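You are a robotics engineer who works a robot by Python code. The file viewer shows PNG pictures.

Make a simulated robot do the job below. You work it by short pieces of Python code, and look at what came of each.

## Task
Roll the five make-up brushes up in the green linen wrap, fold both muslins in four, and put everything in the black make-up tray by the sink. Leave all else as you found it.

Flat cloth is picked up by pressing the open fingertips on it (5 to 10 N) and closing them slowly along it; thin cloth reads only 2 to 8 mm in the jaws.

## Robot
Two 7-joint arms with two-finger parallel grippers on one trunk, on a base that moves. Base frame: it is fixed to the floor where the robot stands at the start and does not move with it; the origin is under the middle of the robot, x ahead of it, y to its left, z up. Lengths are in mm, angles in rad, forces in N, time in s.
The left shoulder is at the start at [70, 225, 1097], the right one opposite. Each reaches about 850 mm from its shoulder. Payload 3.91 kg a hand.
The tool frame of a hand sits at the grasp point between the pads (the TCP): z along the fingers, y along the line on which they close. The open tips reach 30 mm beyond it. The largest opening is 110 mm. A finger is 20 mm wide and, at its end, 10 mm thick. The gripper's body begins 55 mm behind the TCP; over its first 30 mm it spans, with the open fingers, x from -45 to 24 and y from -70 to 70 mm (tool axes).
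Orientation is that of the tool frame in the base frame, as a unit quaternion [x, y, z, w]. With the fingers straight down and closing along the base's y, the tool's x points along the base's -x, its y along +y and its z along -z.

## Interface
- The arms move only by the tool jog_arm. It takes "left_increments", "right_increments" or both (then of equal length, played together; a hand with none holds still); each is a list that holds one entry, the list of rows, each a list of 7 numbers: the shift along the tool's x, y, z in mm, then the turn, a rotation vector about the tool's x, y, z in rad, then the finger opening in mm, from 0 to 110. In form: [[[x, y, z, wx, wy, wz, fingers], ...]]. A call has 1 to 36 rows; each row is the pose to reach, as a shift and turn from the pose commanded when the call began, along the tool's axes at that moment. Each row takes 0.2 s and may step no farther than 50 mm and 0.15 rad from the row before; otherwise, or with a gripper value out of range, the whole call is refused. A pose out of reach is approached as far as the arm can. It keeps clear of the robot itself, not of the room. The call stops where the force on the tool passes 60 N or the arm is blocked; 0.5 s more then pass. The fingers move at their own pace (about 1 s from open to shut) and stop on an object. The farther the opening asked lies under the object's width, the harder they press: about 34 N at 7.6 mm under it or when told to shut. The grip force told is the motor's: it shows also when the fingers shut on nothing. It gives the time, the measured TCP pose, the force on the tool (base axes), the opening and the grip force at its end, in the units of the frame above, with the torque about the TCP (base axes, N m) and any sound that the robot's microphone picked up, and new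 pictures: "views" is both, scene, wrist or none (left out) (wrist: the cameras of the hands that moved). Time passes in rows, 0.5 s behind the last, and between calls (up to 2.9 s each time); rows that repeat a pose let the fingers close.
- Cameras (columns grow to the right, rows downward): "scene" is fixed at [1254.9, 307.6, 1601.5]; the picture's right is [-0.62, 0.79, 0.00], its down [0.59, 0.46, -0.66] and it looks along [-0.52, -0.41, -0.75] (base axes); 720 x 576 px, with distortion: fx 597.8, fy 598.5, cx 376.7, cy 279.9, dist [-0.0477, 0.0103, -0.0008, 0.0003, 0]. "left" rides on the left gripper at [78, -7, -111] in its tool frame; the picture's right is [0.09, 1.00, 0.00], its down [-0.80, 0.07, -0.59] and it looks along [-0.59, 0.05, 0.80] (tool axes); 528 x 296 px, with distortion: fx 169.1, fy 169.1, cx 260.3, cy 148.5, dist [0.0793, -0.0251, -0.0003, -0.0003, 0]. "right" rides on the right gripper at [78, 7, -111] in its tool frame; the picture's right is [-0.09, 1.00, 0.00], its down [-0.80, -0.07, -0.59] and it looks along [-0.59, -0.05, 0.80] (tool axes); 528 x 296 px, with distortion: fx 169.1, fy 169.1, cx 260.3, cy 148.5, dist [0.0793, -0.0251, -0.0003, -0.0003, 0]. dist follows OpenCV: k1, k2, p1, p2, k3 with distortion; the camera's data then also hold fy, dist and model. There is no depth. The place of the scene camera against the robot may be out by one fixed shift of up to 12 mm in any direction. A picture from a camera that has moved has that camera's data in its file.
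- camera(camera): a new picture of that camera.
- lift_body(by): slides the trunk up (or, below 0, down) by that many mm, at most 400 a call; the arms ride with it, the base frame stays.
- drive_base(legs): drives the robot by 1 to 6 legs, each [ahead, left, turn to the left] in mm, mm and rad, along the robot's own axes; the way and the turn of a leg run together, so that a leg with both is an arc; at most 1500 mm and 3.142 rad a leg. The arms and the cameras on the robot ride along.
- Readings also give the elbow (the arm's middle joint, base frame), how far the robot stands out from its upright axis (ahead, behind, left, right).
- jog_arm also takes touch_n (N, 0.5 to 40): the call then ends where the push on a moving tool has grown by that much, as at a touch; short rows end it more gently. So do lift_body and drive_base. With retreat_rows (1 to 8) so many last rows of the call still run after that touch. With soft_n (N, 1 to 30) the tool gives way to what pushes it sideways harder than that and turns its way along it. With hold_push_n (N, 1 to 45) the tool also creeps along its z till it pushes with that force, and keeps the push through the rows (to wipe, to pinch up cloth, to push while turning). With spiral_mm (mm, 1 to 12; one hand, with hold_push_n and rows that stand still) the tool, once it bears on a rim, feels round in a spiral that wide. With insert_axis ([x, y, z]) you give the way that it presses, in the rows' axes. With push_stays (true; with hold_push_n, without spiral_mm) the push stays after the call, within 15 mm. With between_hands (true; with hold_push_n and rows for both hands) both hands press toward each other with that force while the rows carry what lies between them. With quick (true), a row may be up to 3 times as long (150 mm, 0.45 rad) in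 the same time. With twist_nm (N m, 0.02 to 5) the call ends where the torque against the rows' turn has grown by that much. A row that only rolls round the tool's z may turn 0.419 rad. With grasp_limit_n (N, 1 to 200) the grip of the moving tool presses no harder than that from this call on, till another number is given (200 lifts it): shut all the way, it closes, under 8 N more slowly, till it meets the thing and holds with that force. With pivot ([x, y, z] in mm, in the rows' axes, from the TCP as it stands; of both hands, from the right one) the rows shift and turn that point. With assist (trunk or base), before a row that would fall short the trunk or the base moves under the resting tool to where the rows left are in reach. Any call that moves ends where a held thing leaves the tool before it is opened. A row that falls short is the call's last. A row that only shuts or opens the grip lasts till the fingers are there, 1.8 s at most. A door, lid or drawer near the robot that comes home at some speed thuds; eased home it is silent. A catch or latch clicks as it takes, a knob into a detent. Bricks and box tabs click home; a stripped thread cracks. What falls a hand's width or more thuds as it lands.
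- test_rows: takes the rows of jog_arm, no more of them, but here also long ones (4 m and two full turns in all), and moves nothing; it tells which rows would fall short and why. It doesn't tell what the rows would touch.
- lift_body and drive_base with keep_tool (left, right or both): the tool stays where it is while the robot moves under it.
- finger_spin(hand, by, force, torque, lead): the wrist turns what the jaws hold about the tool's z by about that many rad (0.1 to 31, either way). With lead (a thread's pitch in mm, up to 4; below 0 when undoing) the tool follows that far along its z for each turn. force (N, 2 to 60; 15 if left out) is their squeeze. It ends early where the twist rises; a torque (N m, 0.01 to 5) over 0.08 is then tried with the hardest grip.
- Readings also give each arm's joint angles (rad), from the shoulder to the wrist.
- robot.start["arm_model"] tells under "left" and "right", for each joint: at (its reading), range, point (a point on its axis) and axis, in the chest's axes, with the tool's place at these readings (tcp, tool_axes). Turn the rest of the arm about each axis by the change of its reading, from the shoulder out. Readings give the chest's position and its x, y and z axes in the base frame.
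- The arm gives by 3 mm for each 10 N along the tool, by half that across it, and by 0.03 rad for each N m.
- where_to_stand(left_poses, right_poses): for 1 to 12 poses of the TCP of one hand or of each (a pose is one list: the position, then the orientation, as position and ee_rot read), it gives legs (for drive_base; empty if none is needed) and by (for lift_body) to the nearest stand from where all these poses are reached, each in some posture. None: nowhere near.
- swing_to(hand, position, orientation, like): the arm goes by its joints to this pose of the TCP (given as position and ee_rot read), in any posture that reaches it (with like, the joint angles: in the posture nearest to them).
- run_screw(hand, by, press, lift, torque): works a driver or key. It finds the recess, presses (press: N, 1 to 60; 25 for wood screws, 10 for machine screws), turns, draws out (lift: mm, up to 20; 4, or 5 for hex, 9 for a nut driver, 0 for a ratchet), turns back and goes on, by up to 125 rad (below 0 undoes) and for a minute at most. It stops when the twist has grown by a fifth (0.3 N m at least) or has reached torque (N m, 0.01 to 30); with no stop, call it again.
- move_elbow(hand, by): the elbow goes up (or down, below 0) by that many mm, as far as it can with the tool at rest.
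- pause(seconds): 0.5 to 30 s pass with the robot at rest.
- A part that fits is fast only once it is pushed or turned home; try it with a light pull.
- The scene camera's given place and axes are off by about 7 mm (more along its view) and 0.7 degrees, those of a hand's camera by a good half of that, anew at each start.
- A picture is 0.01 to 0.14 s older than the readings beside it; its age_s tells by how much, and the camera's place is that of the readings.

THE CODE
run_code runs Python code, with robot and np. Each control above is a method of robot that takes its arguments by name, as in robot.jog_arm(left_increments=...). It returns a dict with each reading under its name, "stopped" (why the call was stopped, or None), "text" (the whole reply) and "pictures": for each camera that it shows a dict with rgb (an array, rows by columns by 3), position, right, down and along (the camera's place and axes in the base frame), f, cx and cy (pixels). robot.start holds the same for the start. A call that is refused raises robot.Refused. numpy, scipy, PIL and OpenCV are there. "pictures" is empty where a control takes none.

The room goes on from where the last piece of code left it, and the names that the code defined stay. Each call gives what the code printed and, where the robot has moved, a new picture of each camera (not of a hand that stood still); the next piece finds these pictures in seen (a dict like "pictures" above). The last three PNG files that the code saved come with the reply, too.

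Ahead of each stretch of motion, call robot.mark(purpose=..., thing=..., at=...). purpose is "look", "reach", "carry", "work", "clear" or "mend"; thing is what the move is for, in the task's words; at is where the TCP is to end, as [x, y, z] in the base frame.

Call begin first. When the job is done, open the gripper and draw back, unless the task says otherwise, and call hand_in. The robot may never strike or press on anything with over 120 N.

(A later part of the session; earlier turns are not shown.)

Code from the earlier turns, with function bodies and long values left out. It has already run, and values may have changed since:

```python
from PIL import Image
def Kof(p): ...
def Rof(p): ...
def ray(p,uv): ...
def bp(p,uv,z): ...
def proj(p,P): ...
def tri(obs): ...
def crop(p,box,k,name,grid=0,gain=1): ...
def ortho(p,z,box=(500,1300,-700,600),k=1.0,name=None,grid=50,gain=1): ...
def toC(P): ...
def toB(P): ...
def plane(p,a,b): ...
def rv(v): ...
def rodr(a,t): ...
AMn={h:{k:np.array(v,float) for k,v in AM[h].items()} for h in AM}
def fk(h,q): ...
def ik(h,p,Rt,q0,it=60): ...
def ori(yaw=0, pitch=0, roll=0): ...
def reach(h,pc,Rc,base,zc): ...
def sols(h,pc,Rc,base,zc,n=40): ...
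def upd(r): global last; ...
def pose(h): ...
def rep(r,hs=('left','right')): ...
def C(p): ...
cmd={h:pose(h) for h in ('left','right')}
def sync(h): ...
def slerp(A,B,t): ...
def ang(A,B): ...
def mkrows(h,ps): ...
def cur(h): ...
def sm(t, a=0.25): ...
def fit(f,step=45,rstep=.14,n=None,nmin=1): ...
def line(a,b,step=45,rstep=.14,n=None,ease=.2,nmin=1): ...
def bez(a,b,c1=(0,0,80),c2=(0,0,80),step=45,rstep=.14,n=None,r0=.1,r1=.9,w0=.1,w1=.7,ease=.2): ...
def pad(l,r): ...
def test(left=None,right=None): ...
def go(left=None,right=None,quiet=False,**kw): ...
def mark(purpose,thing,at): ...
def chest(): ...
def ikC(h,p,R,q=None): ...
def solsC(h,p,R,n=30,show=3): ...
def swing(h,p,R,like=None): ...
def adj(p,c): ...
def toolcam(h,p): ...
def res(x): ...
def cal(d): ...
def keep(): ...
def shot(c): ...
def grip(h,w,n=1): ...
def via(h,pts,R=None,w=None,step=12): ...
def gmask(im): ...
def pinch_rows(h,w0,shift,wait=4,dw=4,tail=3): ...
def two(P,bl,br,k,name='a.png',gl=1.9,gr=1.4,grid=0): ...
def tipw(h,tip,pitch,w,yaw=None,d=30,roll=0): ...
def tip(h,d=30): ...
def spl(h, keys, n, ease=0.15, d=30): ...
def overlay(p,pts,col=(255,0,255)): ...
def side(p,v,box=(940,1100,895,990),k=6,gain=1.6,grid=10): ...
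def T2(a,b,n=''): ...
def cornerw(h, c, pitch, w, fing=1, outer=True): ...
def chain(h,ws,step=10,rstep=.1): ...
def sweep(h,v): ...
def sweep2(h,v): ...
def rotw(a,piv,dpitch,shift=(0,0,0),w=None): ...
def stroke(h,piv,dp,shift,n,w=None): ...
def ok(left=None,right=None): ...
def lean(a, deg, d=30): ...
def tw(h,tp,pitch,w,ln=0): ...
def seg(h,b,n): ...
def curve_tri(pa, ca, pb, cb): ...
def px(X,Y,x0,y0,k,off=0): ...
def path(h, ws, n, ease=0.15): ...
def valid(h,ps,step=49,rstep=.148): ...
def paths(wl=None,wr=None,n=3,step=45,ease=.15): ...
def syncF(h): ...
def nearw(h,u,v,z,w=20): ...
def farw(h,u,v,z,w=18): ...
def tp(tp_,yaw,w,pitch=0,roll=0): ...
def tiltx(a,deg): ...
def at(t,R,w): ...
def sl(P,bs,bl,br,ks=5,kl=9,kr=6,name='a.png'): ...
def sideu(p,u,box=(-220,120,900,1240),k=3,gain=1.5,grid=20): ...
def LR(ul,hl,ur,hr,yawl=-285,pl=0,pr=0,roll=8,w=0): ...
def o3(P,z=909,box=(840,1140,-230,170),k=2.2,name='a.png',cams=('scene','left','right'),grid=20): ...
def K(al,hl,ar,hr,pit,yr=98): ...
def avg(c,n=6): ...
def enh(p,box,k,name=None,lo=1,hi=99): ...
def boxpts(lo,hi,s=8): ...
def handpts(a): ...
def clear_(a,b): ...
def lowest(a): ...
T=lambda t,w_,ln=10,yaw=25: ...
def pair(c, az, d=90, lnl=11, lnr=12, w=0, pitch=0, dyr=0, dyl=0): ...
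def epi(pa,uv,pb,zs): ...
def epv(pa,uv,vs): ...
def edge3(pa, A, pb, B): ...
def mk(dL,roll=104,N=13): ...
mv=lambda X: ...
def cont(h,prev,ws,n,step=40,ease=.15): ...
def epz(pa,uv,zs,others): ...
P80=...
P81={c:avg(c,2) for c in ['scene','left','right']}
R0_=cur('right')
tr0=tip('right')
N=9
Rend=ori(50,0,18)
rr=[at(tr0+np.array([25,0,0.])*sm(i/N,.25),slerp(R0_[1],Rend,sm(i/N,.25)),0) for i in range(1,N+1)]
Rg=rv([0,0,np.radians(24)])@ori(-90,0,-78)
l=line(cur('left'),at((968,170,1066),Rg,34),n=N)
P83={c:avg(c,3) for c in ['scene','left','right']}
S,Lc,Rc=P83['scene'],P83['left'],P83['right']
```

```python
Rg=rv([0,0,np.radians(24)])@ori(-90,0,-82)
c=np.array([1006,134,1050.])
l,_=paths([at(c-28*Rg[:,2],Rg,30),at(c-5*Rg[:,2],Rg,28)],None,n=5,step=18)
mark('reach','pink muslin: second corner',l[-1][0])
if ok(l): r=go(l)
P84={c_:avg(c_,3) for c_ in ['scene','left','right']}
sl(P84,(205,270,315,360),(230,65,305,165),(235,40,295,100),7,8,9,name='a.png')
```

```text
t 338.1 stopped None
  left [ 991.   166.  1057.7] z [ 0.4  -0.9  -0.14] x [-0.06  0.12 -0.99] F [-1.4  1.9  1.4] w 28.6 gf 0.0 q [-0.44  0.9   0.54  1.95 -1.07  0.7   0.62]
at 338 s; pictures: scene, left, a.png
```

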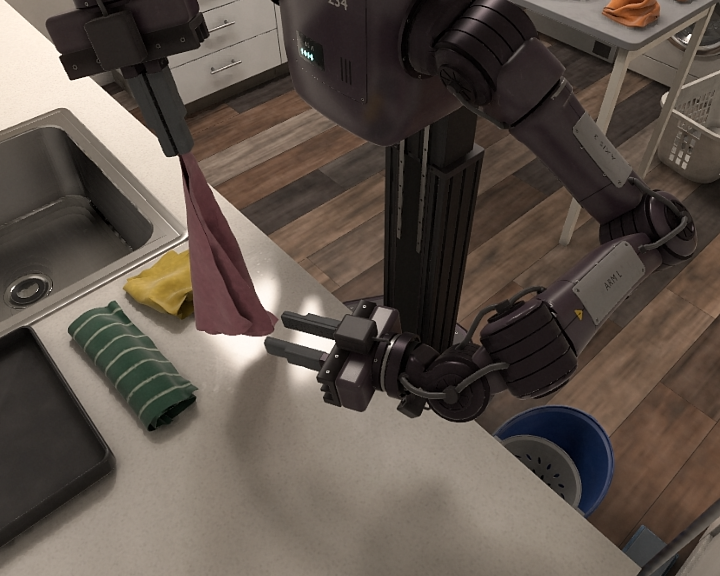

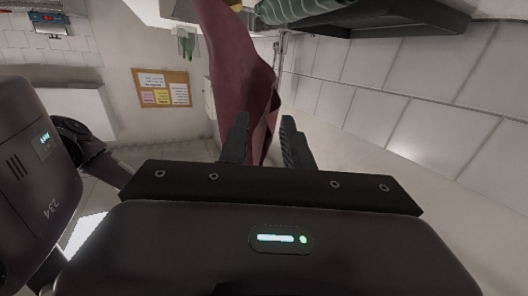

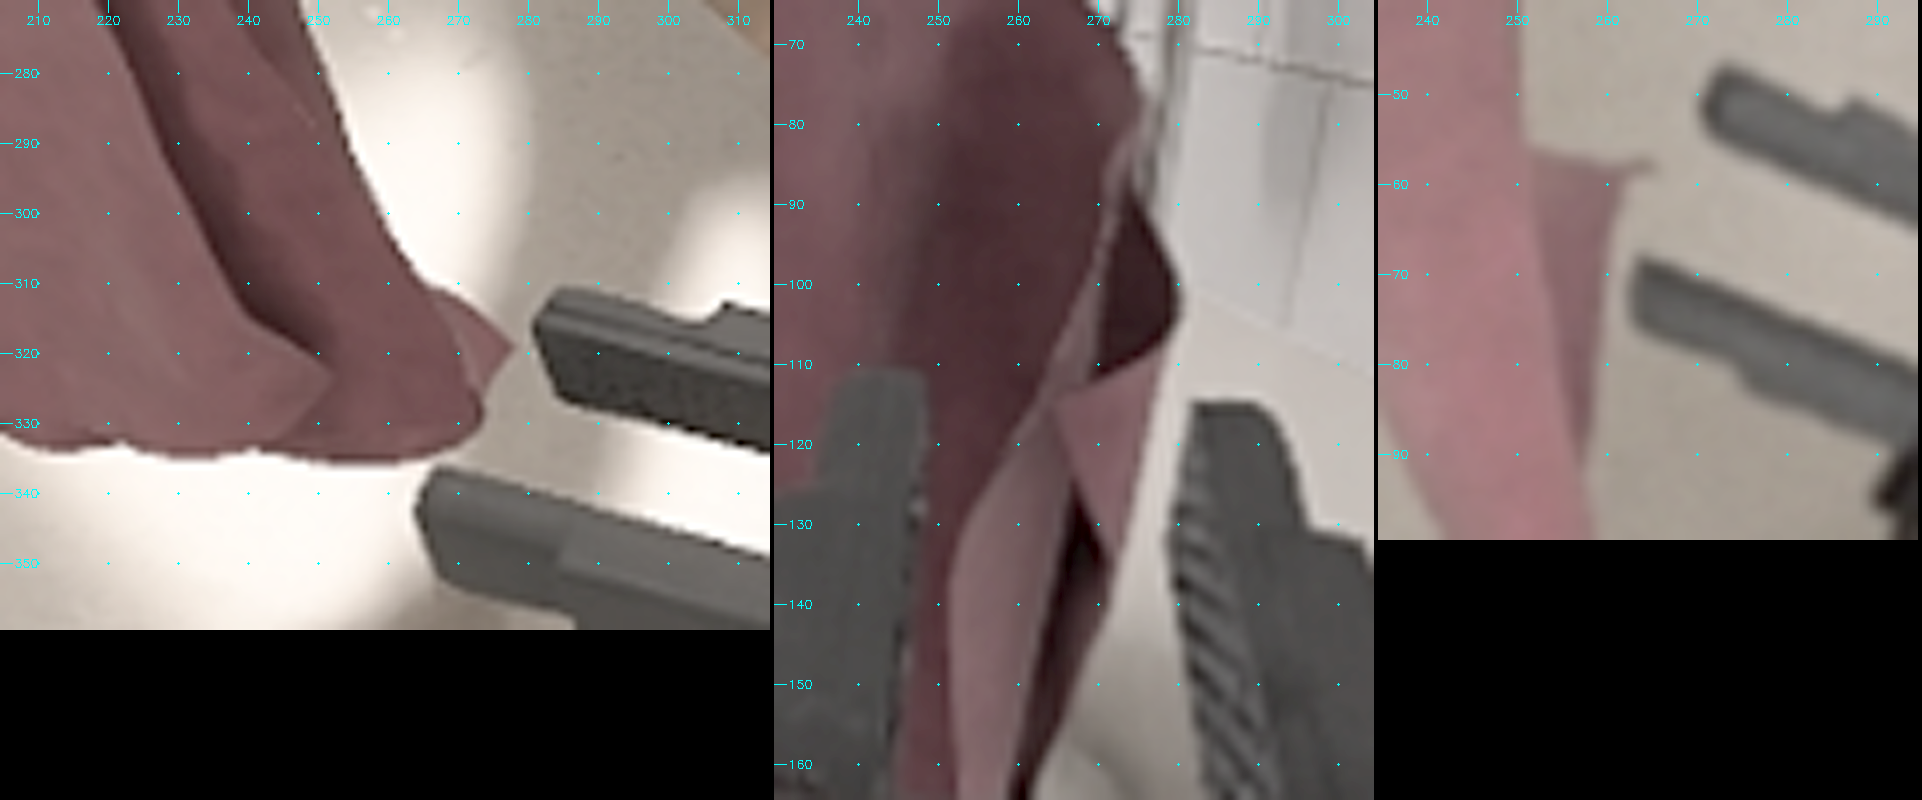

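```python
import inspect
P85={c:avg(c,4) for c in ('scene','left','right')}
Image.fromarray(P85['scene']['rgb']).resize((1440,1152),Image.LANCZOS).save('s.png')
sl(P85,(230,270,330,380),(215,90,305,200),(215,10,320,130),ks=6,kl=6,kr=5,name='a.png')
Image.fromarray(np.vstack([np.array(Image.fromarray(P85[c]['rgb']).resize((1056,592),Image.LANCZOS)) for c in ('left','right')])).save('b.png')
print(cur('left'),cur('right'))
```

```text
(array([ 991.9 ,  165.66, 1054.87]), array([[-0.06,  0.91,  0.4 ],
       [ 0.13,  0.41, -0.9 ],
       [-0.99, -0.  , -0.14]]), 28.0) (array([1025.  ,   60.73, 1303.53]), array([[-0.64, -0.77,  0.  ],
       [-0.73,  0.61,  0.31],
       [-0.24,  0.2 , -0.95]]), 0)
at 338 s; pictures: s.png, a.png, b.png
```

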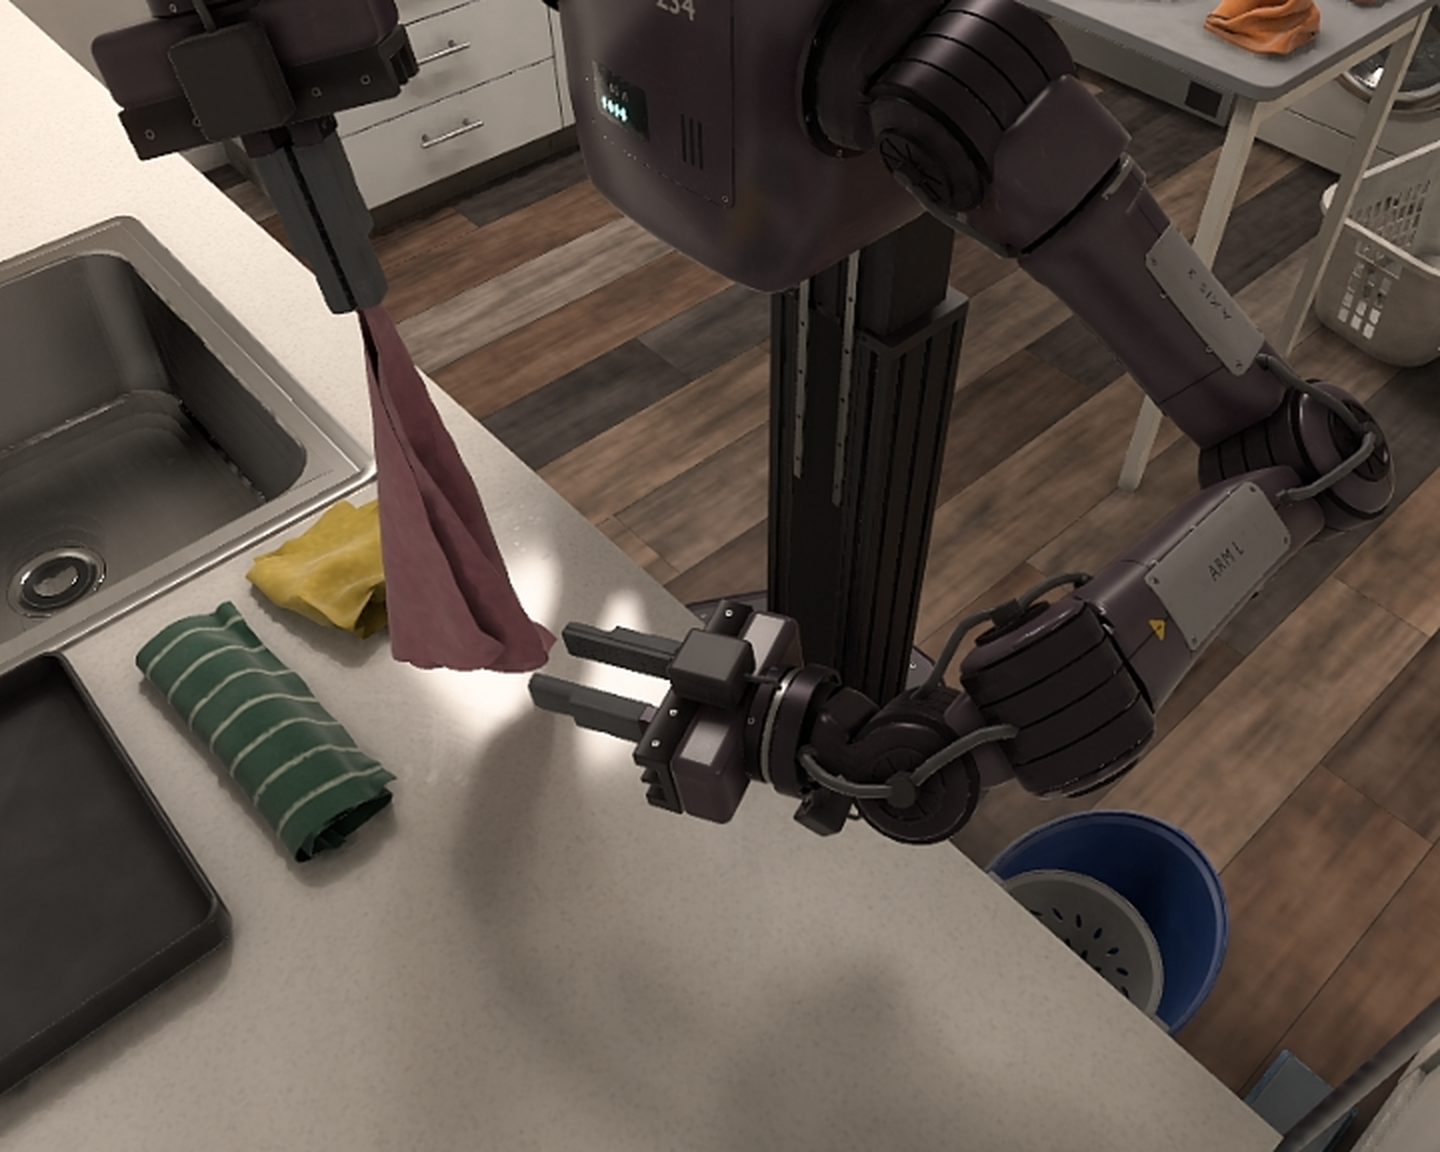

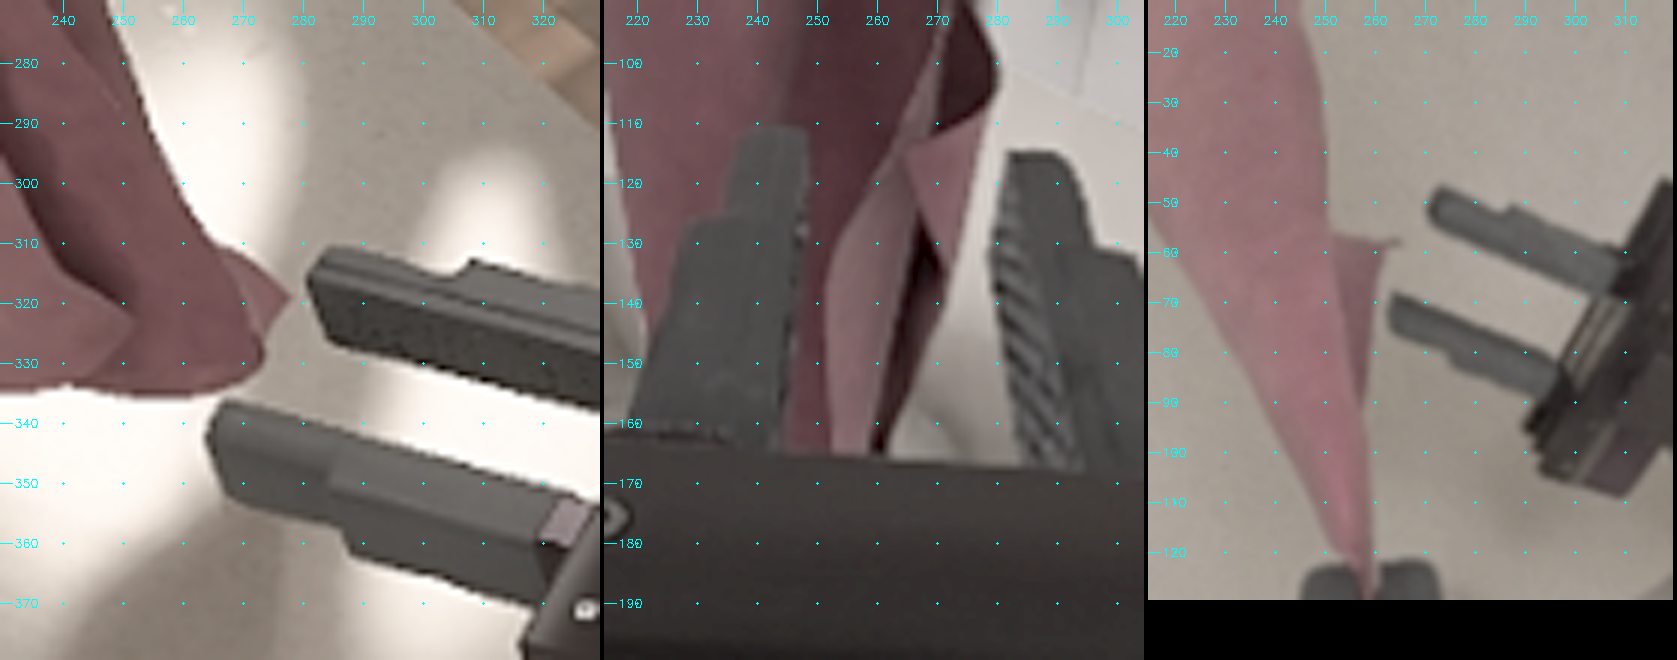

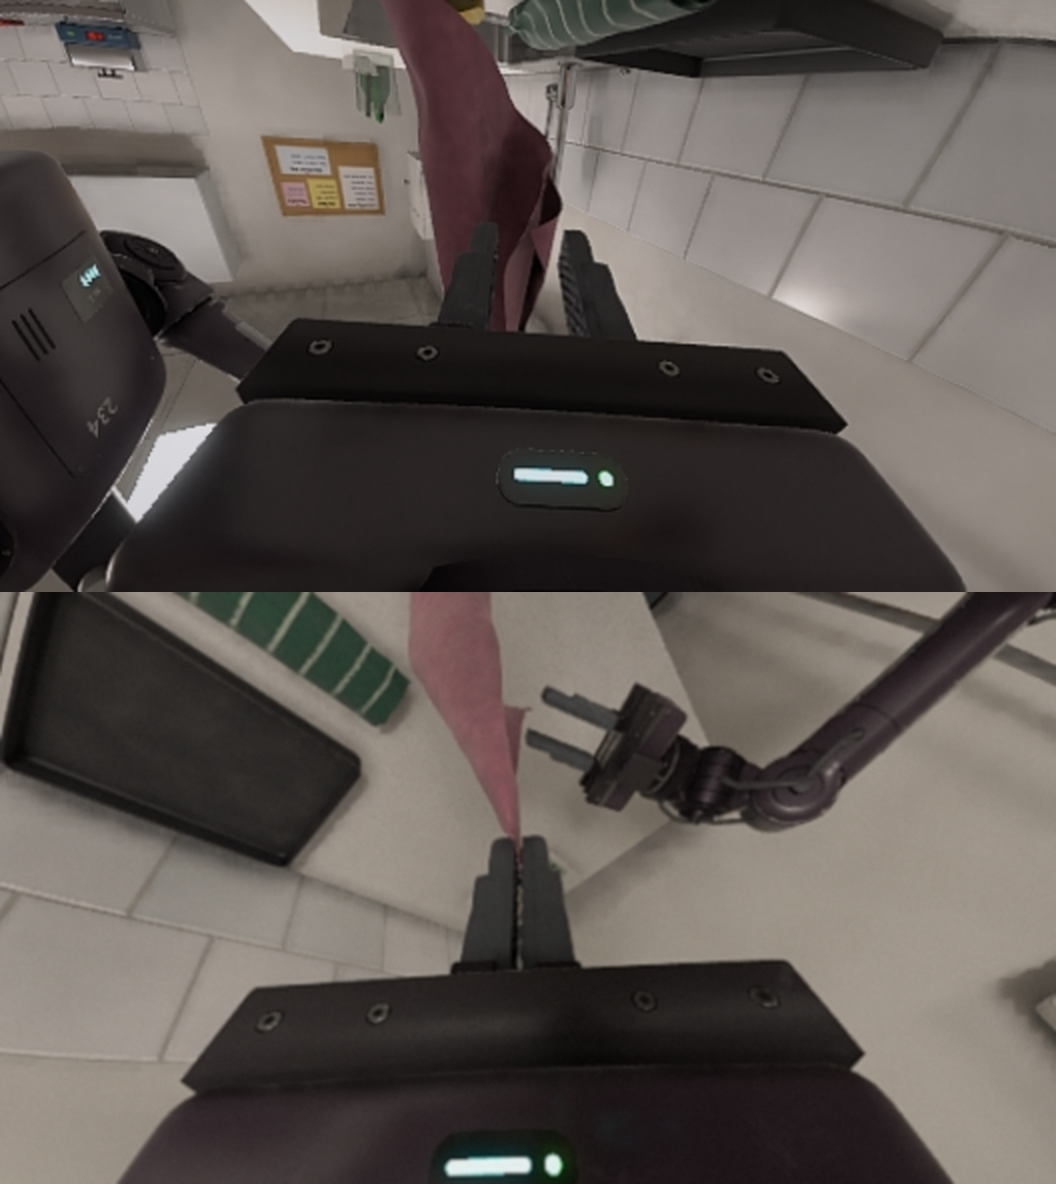

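```python
p,R,w=cur('left')
g=(p+19*R[:,2]-2*R[:,1]+np.array([0,0,2.]),R,24)
rows=line(cur('left'),g,n=3)
mark('reach','pink muslin, second corner',g[0])
if ok(left=rows):
    r=go(left=rows)
    P86={c:avg(c,3) for c in ('scene','left','right')}
    sl(P86,(230,270,330,380),(215,90,305,200),(215,10,320,130),ks=6,kl=6,kr=5,name='a.png')
```

```text
t 339.1 stopped None
  left [ 997.1  148.  1056.6] z [ 0.4  -0.91 -0.14] x [-0.06  0.12 -0.99] F [-1.3  0.5  0.3] w 23.8 gf 0.1 q [-0.4   0.88  0.48  1.98 -1.04  0.66  0.65]
at 339 s; pictures: scene, left, a.png
```

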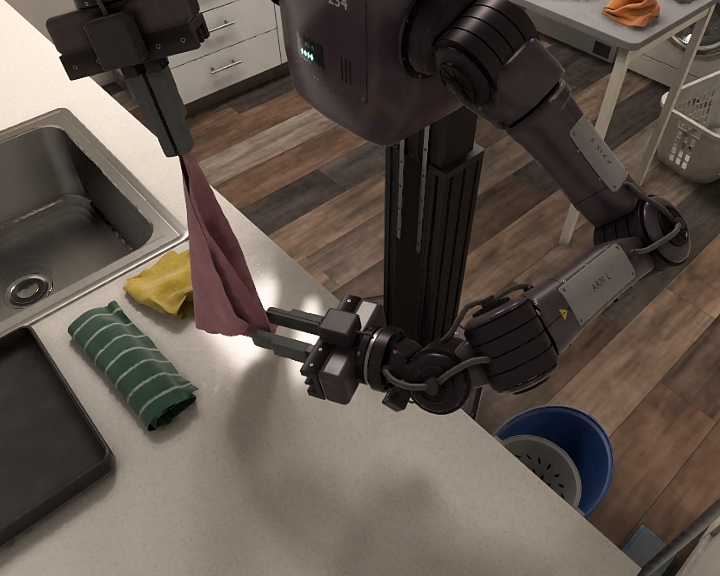

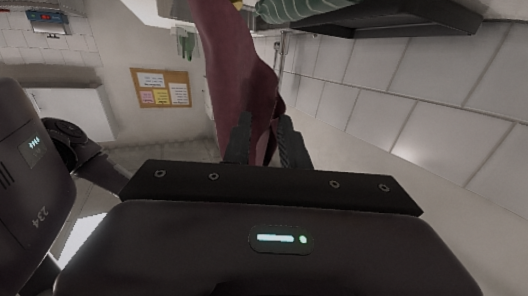

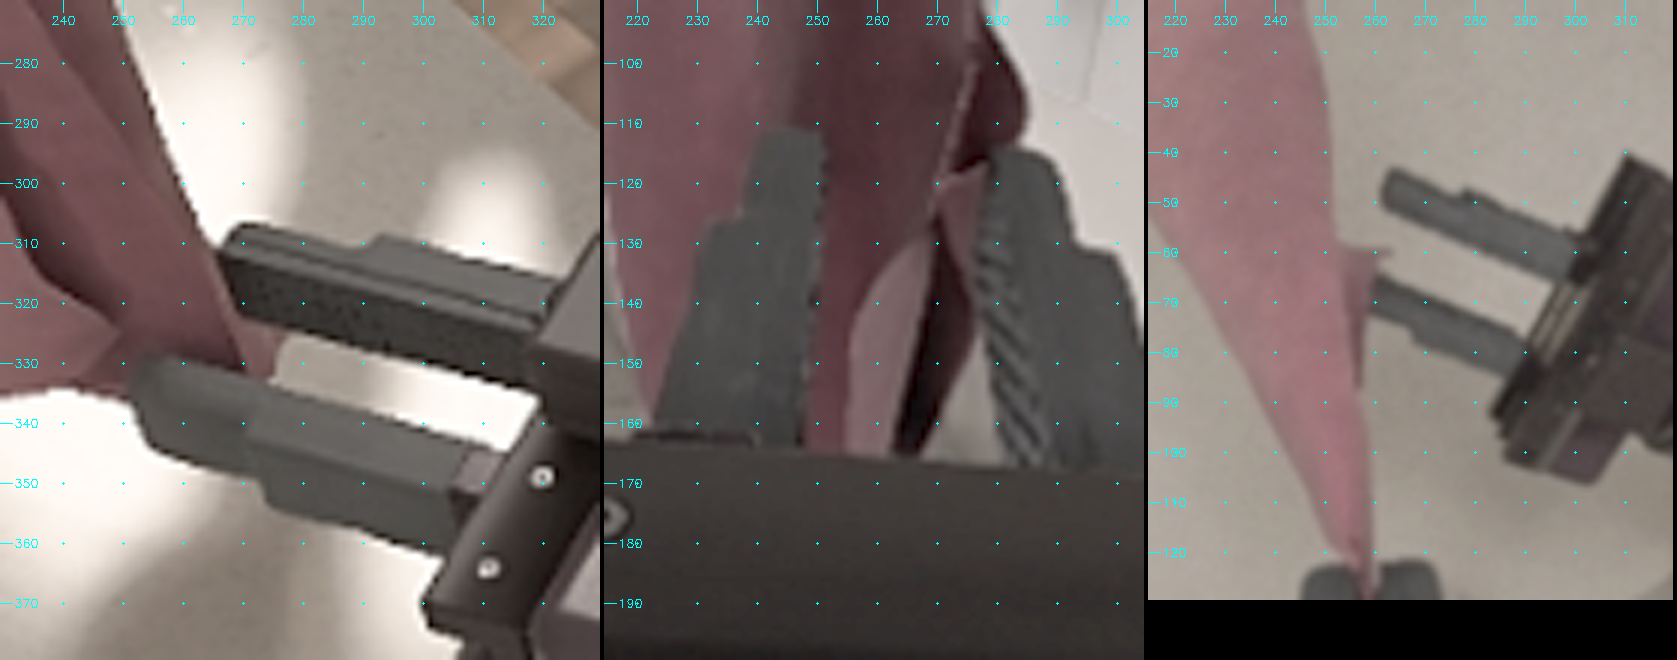

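```python
p,R=pose('left')
for nm,a,b in (('outer',(251,322),(270,119)),('inner',(276,326),(256,145))):
    X=tri(P86['scene'],a,P86['left'],b) if len(inspect.signature(tri).parameters)==4 else tri([(P86['scene'],a),(P86['left'],b)])
    X0=X[0] if isinstance(X,tuple) else X
    print(nm,X,((np.array(X0)-p)@R).round(1))
for loc in ((0,12,30),(0,-12,30),(-10,12,30),(10,12,30)):
    X=p+R@np.array(loc,float);print(loc,[np.round(proj(P86[c],X),1) for c in ('scene','left','right')])
```

```text
outer (array([1018.8 ,  112.82, 1053.05]), [array([-0.9,  1.8]), array([-2.1,  0.9])]) [-2.1  5.5 41. ]
inner (array([ 998.55,  140.27, 1062.48]), [array([ 1.9, -3. ]), array([ 4.2, -1.9])]) [-6.8 -1.9  6.7]
(0, 12, 30) [array([[255.8, 331.4]]), array([[275.5, 123.9]]), array([[255.8,  63.9]])]
(0, -12, 30) [array([[266.4, 315.8]]), array([[249.9, 121.9]]), array([[260.6,  50.5]])]
(-10, 12, 30) [array([[253.4, 325.7]]), array([[274.1, 133.1]]), array([[256.2,  66. ]])]
(10, 12, 30) [array([[258.2, 336.9]]), array([[277.1, 114. ]]), array([[255.5,  61.8]])]
at 339 s; pictures: none, as the robot has not moved
```

```python
r=go(left=grip('left',0,2),grasp_limit_n=20)
P87={c:avg(c,3) for c in ('scene','left','right')}
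sl(P87,(230,270,330,380),(215,90,305,200),(215,10,320,130),ks=6,kl=6,kr=5,name='a.png')
```

```text
t 340.7 stopped None
  left [ 996.7  147.8 1056.7] z [ 0.4  -0.9  -0.14] x [-0.06  0.12 -0.99] F [-1.7  0.8  0.4] w 1.7 gf 23.2 q [-0.4   0.88  0.48  1.98 -1.04  0.66  0.65]
at 341 s; pictures: scene, left, a.png
```

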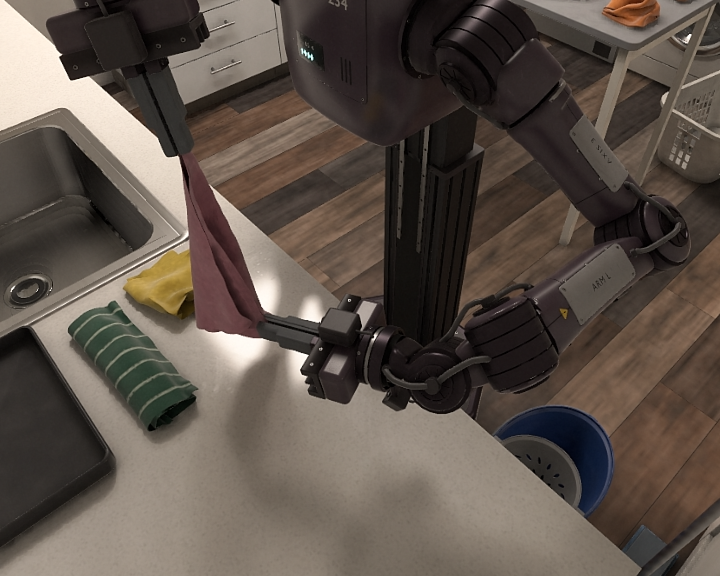

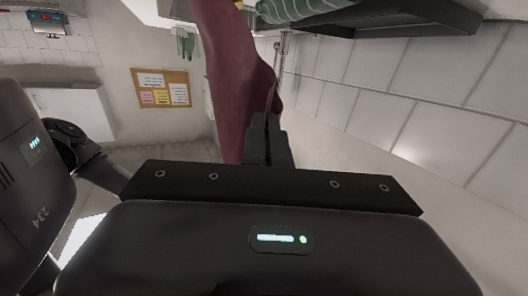

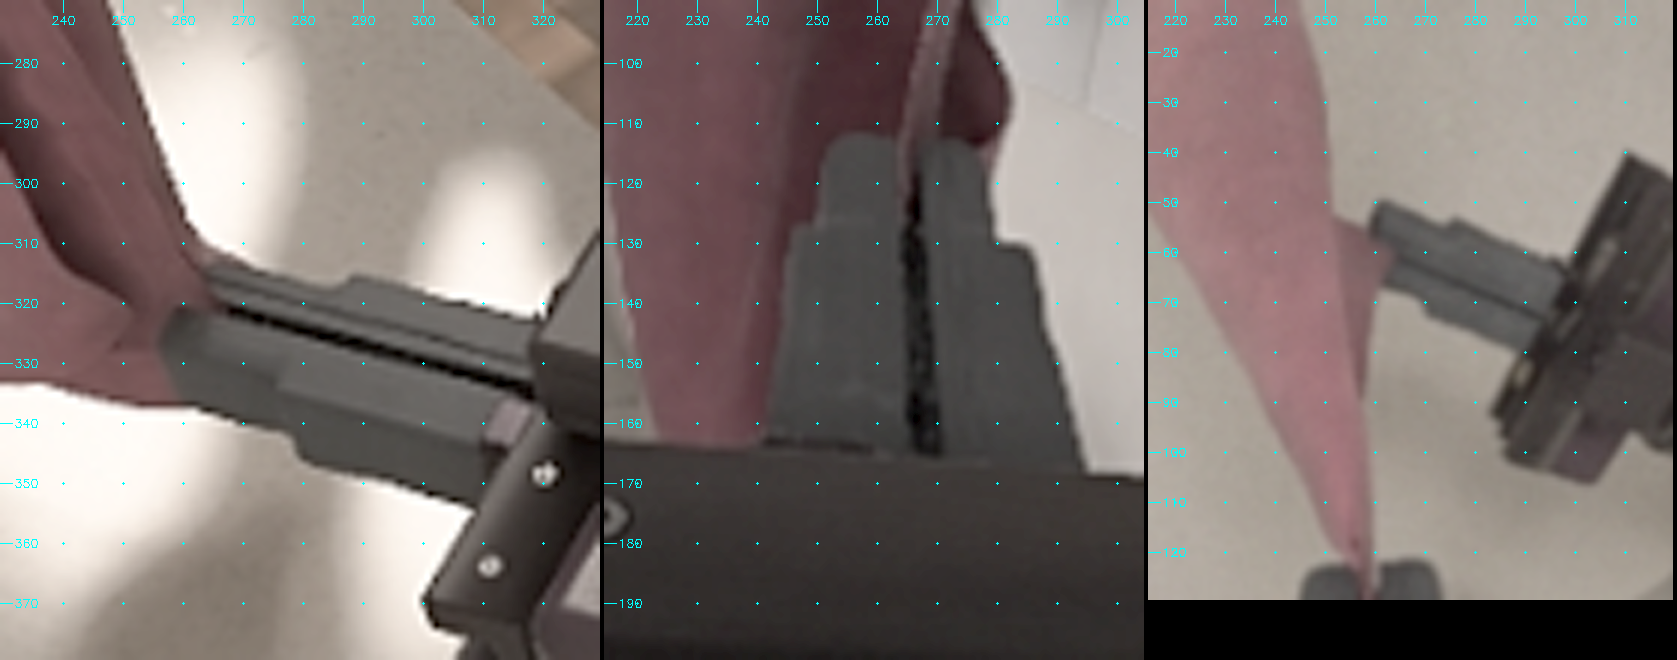

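```python
def spread(c1,d1,Rl1,Rr1,n=16,zb=15):
    tl,tr=tip('left'),tip('right');c0=(tl+tr)/2;e0=tl-tr;d0=np.linalg.norm(e0);e0/=d0;e1=np.array([0,1.,0])
    om=np.arccos(e0@e1);Lr=[];Rr=[]
    for i in range(1,n+1):
        s=sm(i/n,.2);e=(np.sin((1-s)*om)*e0+np.sin(s*om)*e1)/np.sin(om)
        d=d0+(d1-d0)*min(1,s*3)-6*np.sin(np.pi*s);c=c0+(np.array(c1,float)-c0)*np.array([s*s*(3-2*s),s,s])+np.array([0,0,zb*np.sin(np.pi*s)])
        Lr.append(at(c+e*d/2,slerp(cmd['left'][1],Rl1,s),0));Rr.append(at(c-e*d/2,slerp(cmd['right'][1],Rr1,s),0))
    return Lr,Rr
for c1,pt in (((915,96,1180),-15),((925,96,1180),-15),((925,96,1180),0),((940,96,1180),-10)):
    Lr,Rr=spread(c1,222,ori(-90,pt,-3),ori(90,pt,3))
    print(c1,pt,valid('left',Lr),valid('right',Rr),ok(Lr,Rr),min(clear_(a,b) for a,b in zip(Lr,Rr)).round())
```

```text
TEST: left hand would fall short: row 8, 9, 10, 11, 12, 13, 14, 15, 16 (row 8: joint 5 at its end (1 is at the shoulder); short by 5.0 mm and 0.035 rad; another posture of the arm reaches the last pose; with assist the robot looks for a place from which the rows are in reach)
(915, 96, 1180) -15 True True False 137.0
TEST: left hand would fall short: row 8, 9, 10, 11, 12, 13, 14, 15, 16 (row 8: joint 5 at its end (1 is at the shoulder); short by 4.0 mm and 0.035 rad; another posture of the arm reaches the last pose; with assist the robot looks for a place from which the rows are in reach)
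(925, 96, 1180) -15 True True False 137.0
TEST: left hand would fall short: row 9, 10, 11, 12, 13, 14, 15, 16 (row 9: joint 1, 5 at its end (1 is at the shoulder); short by 6.0 mm and 0.052 rad; another posture of the arm reaches the last pose; with assist the robot looks for a place from which the rows are in reach)
(925, 96, 1180) 0 True True False 137.0
(940, 96, 1180) -10 True True True 137.0
at 341 s; pictures: scene
```

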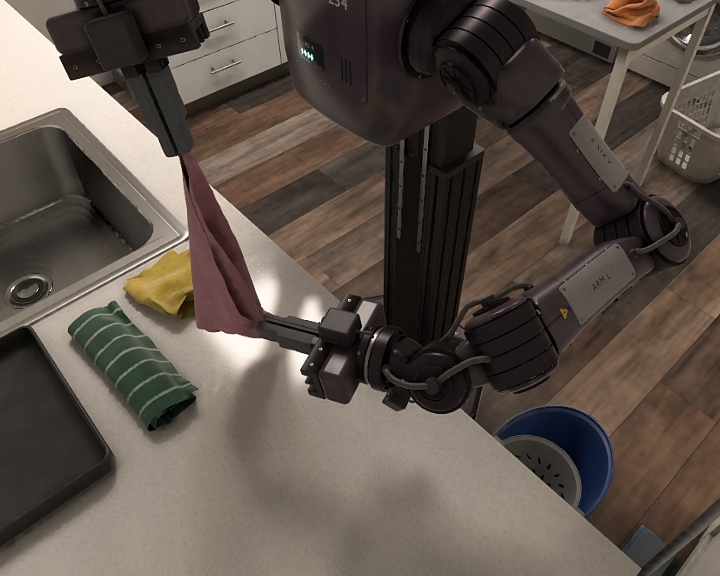

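```python
print(AMn['left']['range'].round(2))
def two_(u,z,pt,vl=207,vr=-15,rl=-3,rr=3,w=0): return tp((u,vl,z),-90,w,pt,rl),tp((u,vr,z),90,w,pt,rr)
for c1,pt in (((940,96,1180),-10),((960,96,1185),-10),((935,96,1175),-20),((980,96,1185),0)):
    Lr,Rr=spread(c1,222,ori(-90,pt,-3),ori(90,pt,3),n=12)
    seq=[two_(915,1160,-15),two_(980,1100,-15),two_(1055,1030,-10),two_(1000,975,10),two_(935,918,25)]
    L2=Lr+[a for a,b in seq];R2=Rr+[b for a,b in seq]
    print(c1,pt,ok(L2,R2))
for a in [two_(915,1160,-15),two_(1055,1030,-10),two_(935,918,25)]:
    solsC('left',a[0][0],a[0][1],n=25,show=4);print()
```

```text
[[-1.15  2.97]
 [-0.4   2.57]
 [-2.57  2.57]
 [ 0.03  2.51]
 [-1.47  1.47]
 [-2.01  2.01]
 [-3.    3.  ]]
TEST: left hand would fall short: row 7, 8, 9, 10, 11, 12, 13, 14, 15 (row 7: joint 5 at its end (1 is at the shoulder); short by 18.0 mm and 0.14 rad; another posture of the arm reaches the last pose; with assist the robot looks for a place from which the rows are in reach)
(940, 96, 1180) -10 False
(960, 96, 1185) -10 True
TEST: left hand would fall short: row 11, 12 (row 11: joint 2, 5 at its end (1 is at the shoulder); short by 3.0 mm and 0.035 rad; another posture of the arm reaches the last pose; with assist the robot looks for a place from which the rows are in reach)
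(935, 96, 1175) -20 False
(980, 96, 1185) 0 True
   0.07 [-0.14  2.5   0.29  2.   -1.38  1.04  0.64] [ 697.  292. 1492.]
   0.05 [-0.15  2.47  0.32  2.   -1.41  1.02  0.63] [ 699.  297. 1488.]
   0.04 [-0.16  2.47  0.32  2.   -1.42  1.02  0.63] [ 699.  298. 1487.]
   0.04 [ 2.93 -0.28  2.52  2.08  0.72  1.21  1.61] [ 721.   46. 1536.]

   0.13 [ 2.25 -0.27  2.36  1.62  1.1   0.77  1.96] [ 880.   50. 1428.]
   0.13 [ 2.25 -0.27  2.36  1.62  1.1   0.77  1.96] [ 880.   49. 1427.]
   0.10 [ 2.24  0.75 -2.4   1.56 -1.37  0.63  0.62] [ 832.  310. 1385.]
   0.08 [ 2.17 -0.32  2.24  1.58  1.25  0.7   2.03] [ 889.   36. 1407.]

   0.09 [ 2.22  1.9  -2.44  2.43 -1.12 -0.49  0.43] [ 585.  403. 1190.]
   0.07 [ 1.56  1.77 -1.89  2.44 -0.93 -0.44  0.49] [ 602.  413. 1248.]
   0.07 [ 1.52  1.77 -1.85  2.44 -0.92 -0.44  0.49] [ 603.  414. 1250.]
   0.07 [ 1.28  1.76 -1.63  2.44 -0.88 -0.43  0.5 ] [ 608.  414. 1263.]
at 341 s; pictures: scene
```

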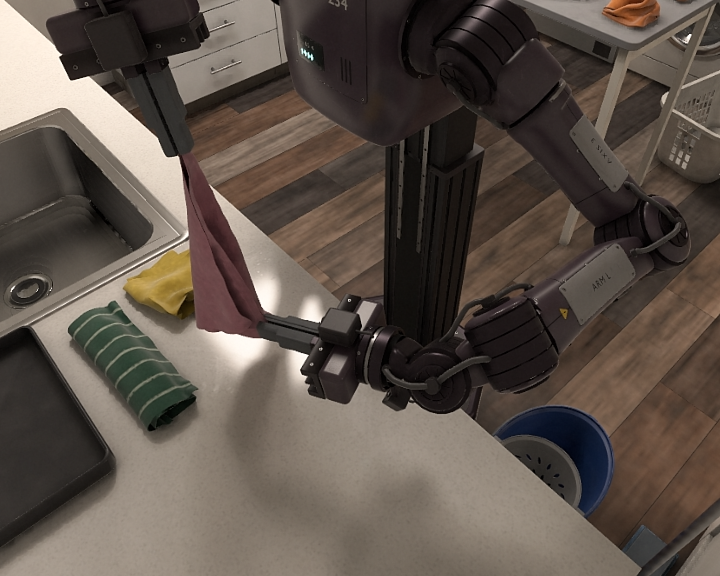

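```python
Lr,Rr=spread((958,96,1185),220,ori(-90,-10,-3),ori(90,-10,3),n=16)
seq=[two_(915,1160,-15),two_(980,1100,-15),two_(1055,1030,-10),two_(1000,975,10),two_(935,918,25)]
if valid('left',Lr) and valid('right',Rr) and ok(Lr+[a for a,b in seq],Rr+[b for a,b in seq]):
    mark('work','pink muslin, spread it between the hands',Lr[-1][0])
    r=go(Lr,Rr)
    P88={c:avg(c,3) for c in ('scene','left','right')}
    Image.fromarray(P88['scene']['rgb']).resize((1440,1152),Image.LANCZOS).save('s.png')
```

```text
t 344.4 stopped None
  left [ 962.7  207.8 1217.2] z [-0.18 -0.06 -0.98] x [-0.01  1.   -0.06] F [-0.4 -3.4 -2.2] w 1.7 gf 22.8 q [-0.16  2.56  0.31  1.88 -1.37  1.06  0.6 ]
  right [ 962.3  -15.7 1214.5] z [-0.17  0.05 -0.98] x [-0.   -1.   -0.05] F [ 1.4  4.5 -0.3] w 1.7 gf 19.8 q [ 2.5  -0.07 -1.96  1.49 -1.08  1.13  1.66]
at 345 s; pictures: scene, right, left, s.png
```

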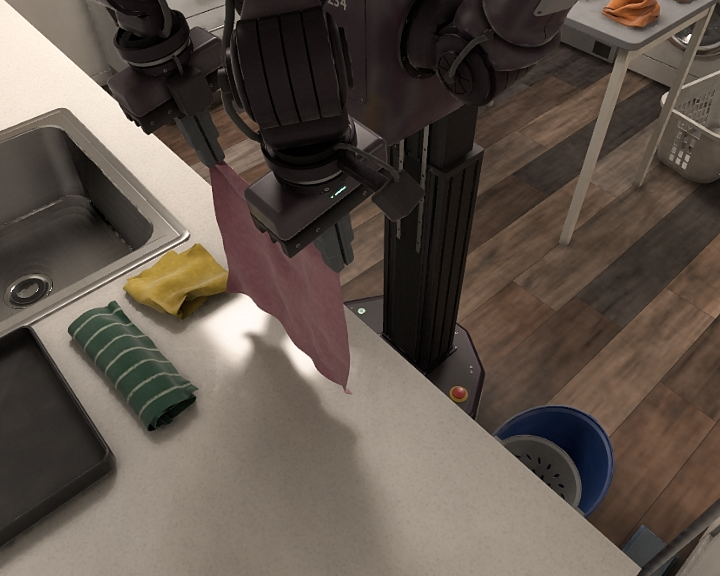

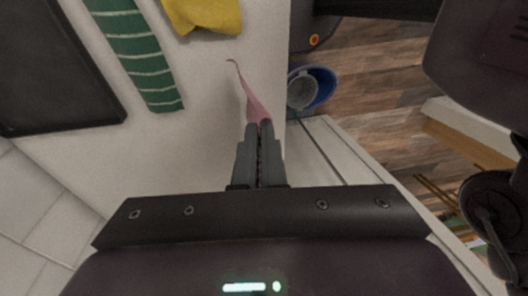

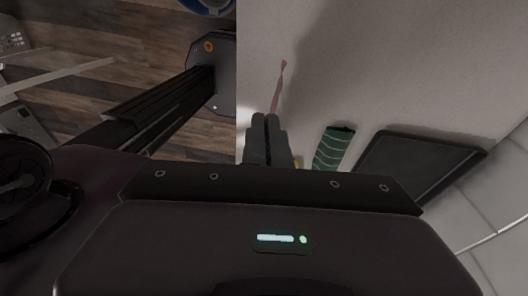

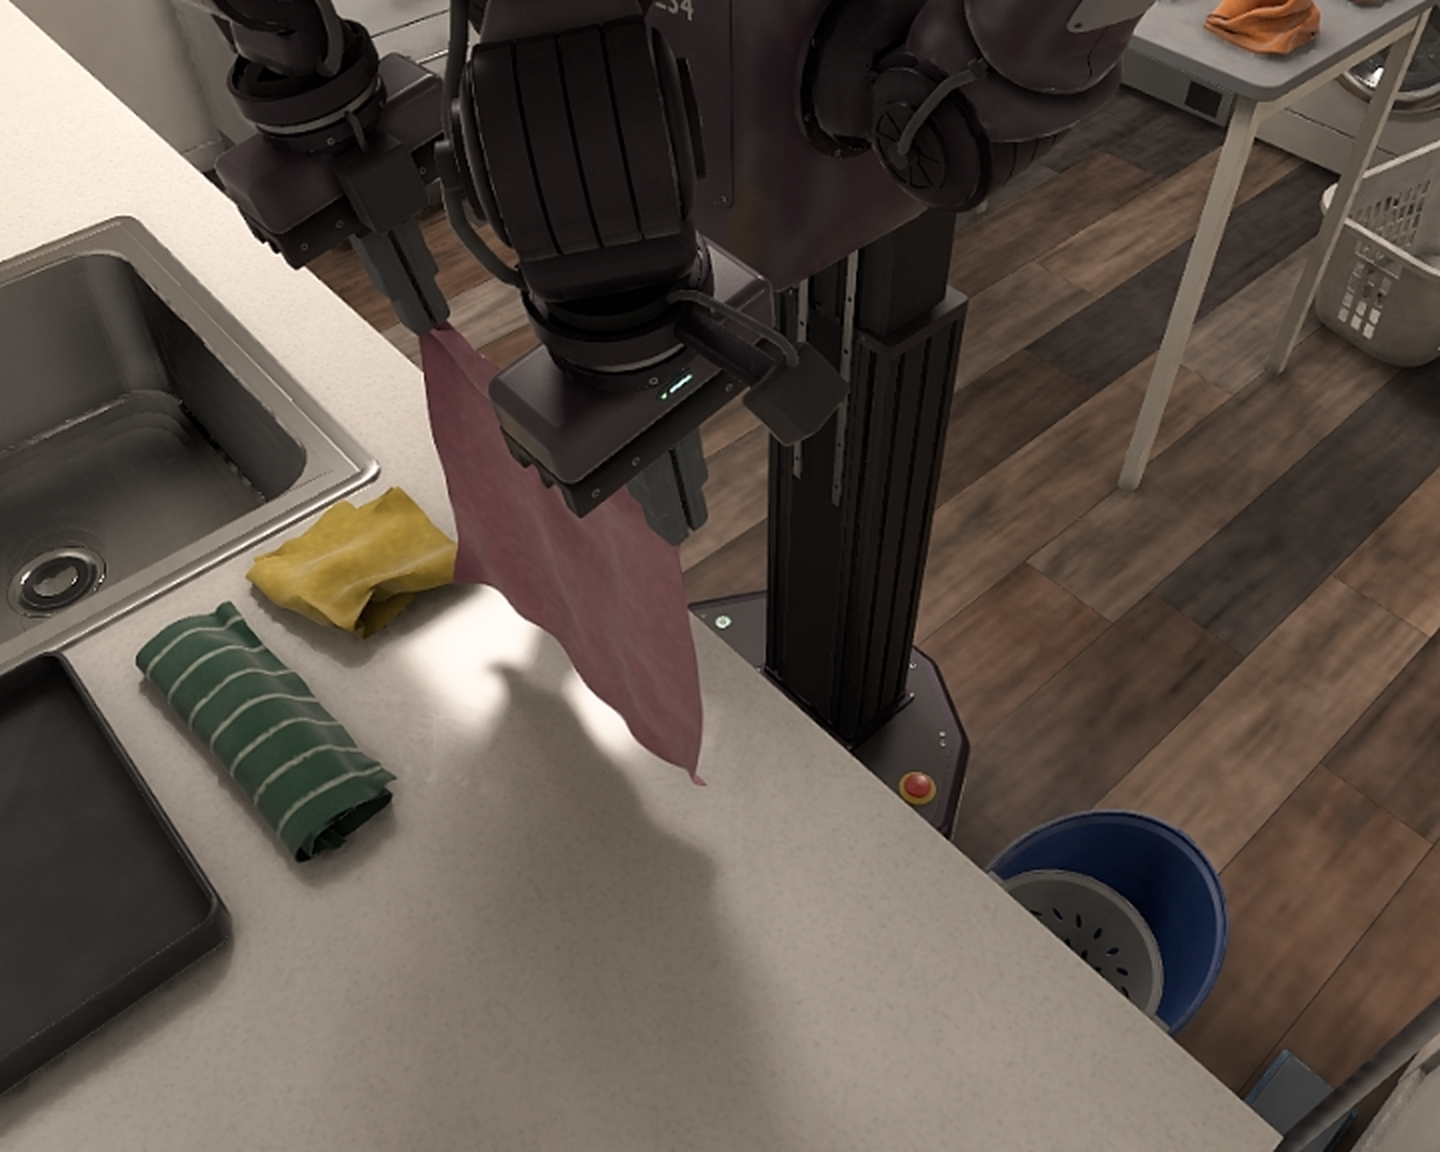

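```python
sl(P88,(205,260,375,410),(255,45,305,125),(215,45,285,135),ks=4,kl=7,kr=6,name='a.png')
print(tri([(P88['scene'],(228,291)),(P88['right'],(227,60))]))
print(tri([(P88['scene'],(352,392)),(P88['left'],(284,60))]))
```

```text
(array([976.34, -27.9 , 956.17]), [array([ 0. , -0.1]), array([-0.1, -0. ])])
(array([958.92, 212.49, 958.03]), [array([-1.4, -0.3]), array([-0.4, -0.9])])
at 345 s; pictures: a.png
```

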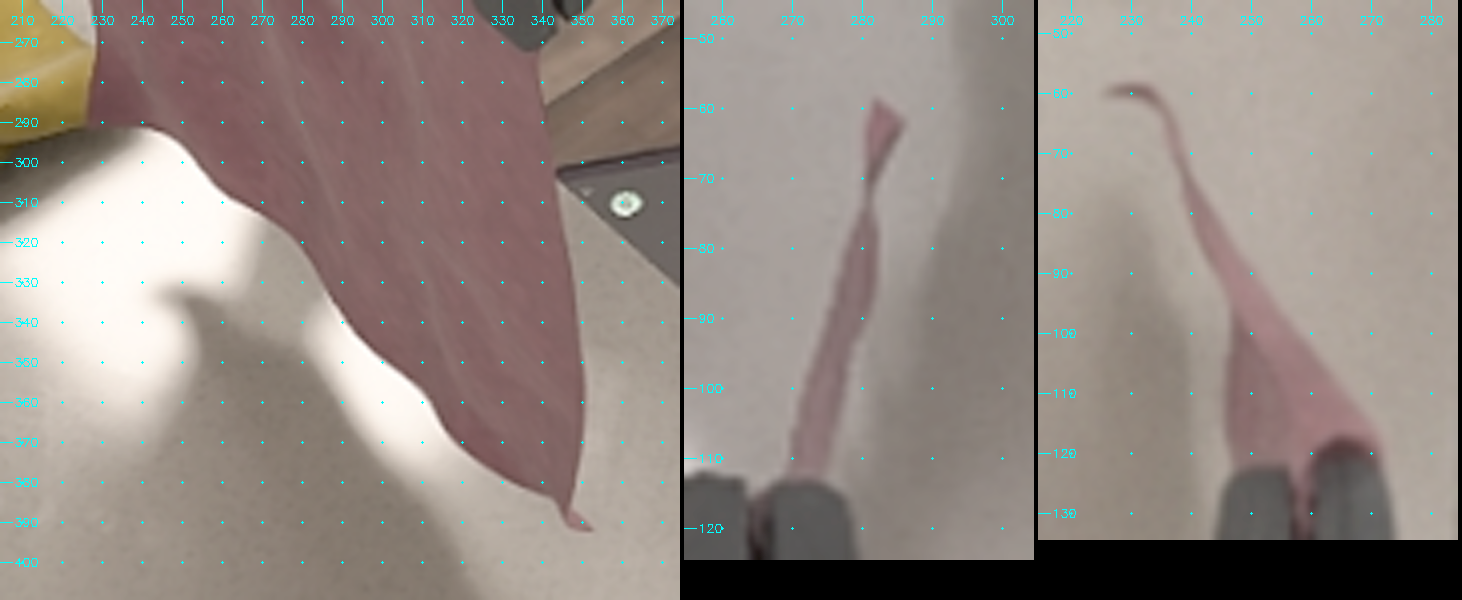

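```python
def both(ws,n,step=30,ease=.15):
    return paths([a for a,b in ws],[b for a,b in ws],n=n,step=step,ease=ease)
V=dict(vl=205.5,vr=-13.5)
for u_s,pt in ((880,-20),(885,-15),(895,-15)):
    ws=[two_(u_s+22,1168,pt,**V),two_(u_s,1145,pt,**V),two_(u_s+25,1122,pt,**V),two_(972,1112,-15,**V),two_(1015,1072,-15,**V),two_(1052,1030,-10,**V)]
    L1,R1=both(ws,22)
    seq=[two_(1000,985,10,**V),two_(955,920,28,**V),two_(925,925,28,**V)]
    print(u_s,pt,len(L1),ok(L1+[a for a,b in seq],R1+[b for a,b in seq]))
```

```text
880 -20 22 True
885 -15 22 True
895 -15 22 True
at 345 s; pictures: scene
```

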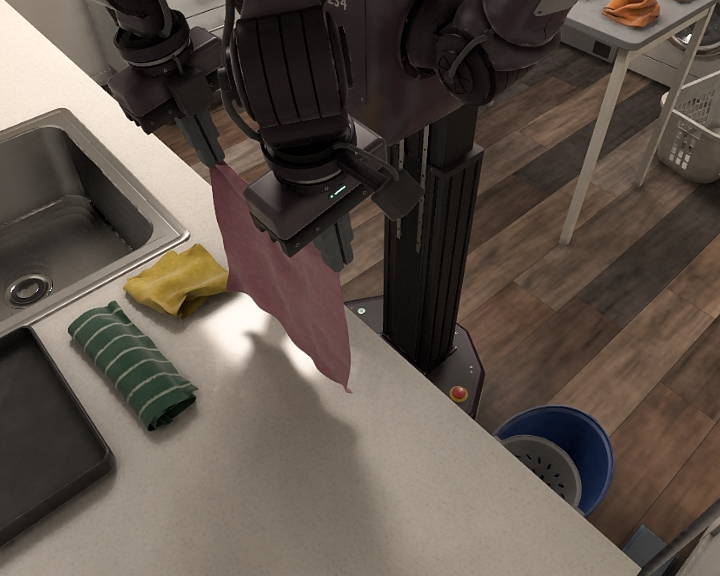

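```python
pt=-18
ws=[two_(902,1168,pt,**V),two_(878,1148,pt,**V),two_(903,1128,pt,**V),two_(940,1117,-16,**V),two_(985,1097,-15,**V)]
L1,R1=both(ws,18)
if ok(L1,R1):
    mark('work','pink muslin, first fold: lay the hem down',L1[-1][0])
    r=go(L1,R1)
    P89={c:avg(c,3) for c in ('scene','left','right')}
    o3(P89,909,box=(840,1120,-80,270),k=2.2)
```

```text
t 349.4 stopped None
  left [ 992.3  206.5 1129.6] z [-0.26 -0.05 -0.96] x [-0.01  1.   -0.05] F [-1.7 -2.4 -1.5] w 1.7 gf 22.4 q [-0.44  2.52  0.35  1.83 -1.23  0.94  0.71]
  right [ 992.   -15.9 1126.2] z [-0.26  0.05 -0.96] x [-0.01 -1.   -0.05] F [-0.2  3.2  1.4] w 1.7 gf 21.2 q [ 2.28 -0.12 -2.06  1.42 -1.01  1.04  1.62]
at 350 s; pictures: scene, right, left, a.png
```

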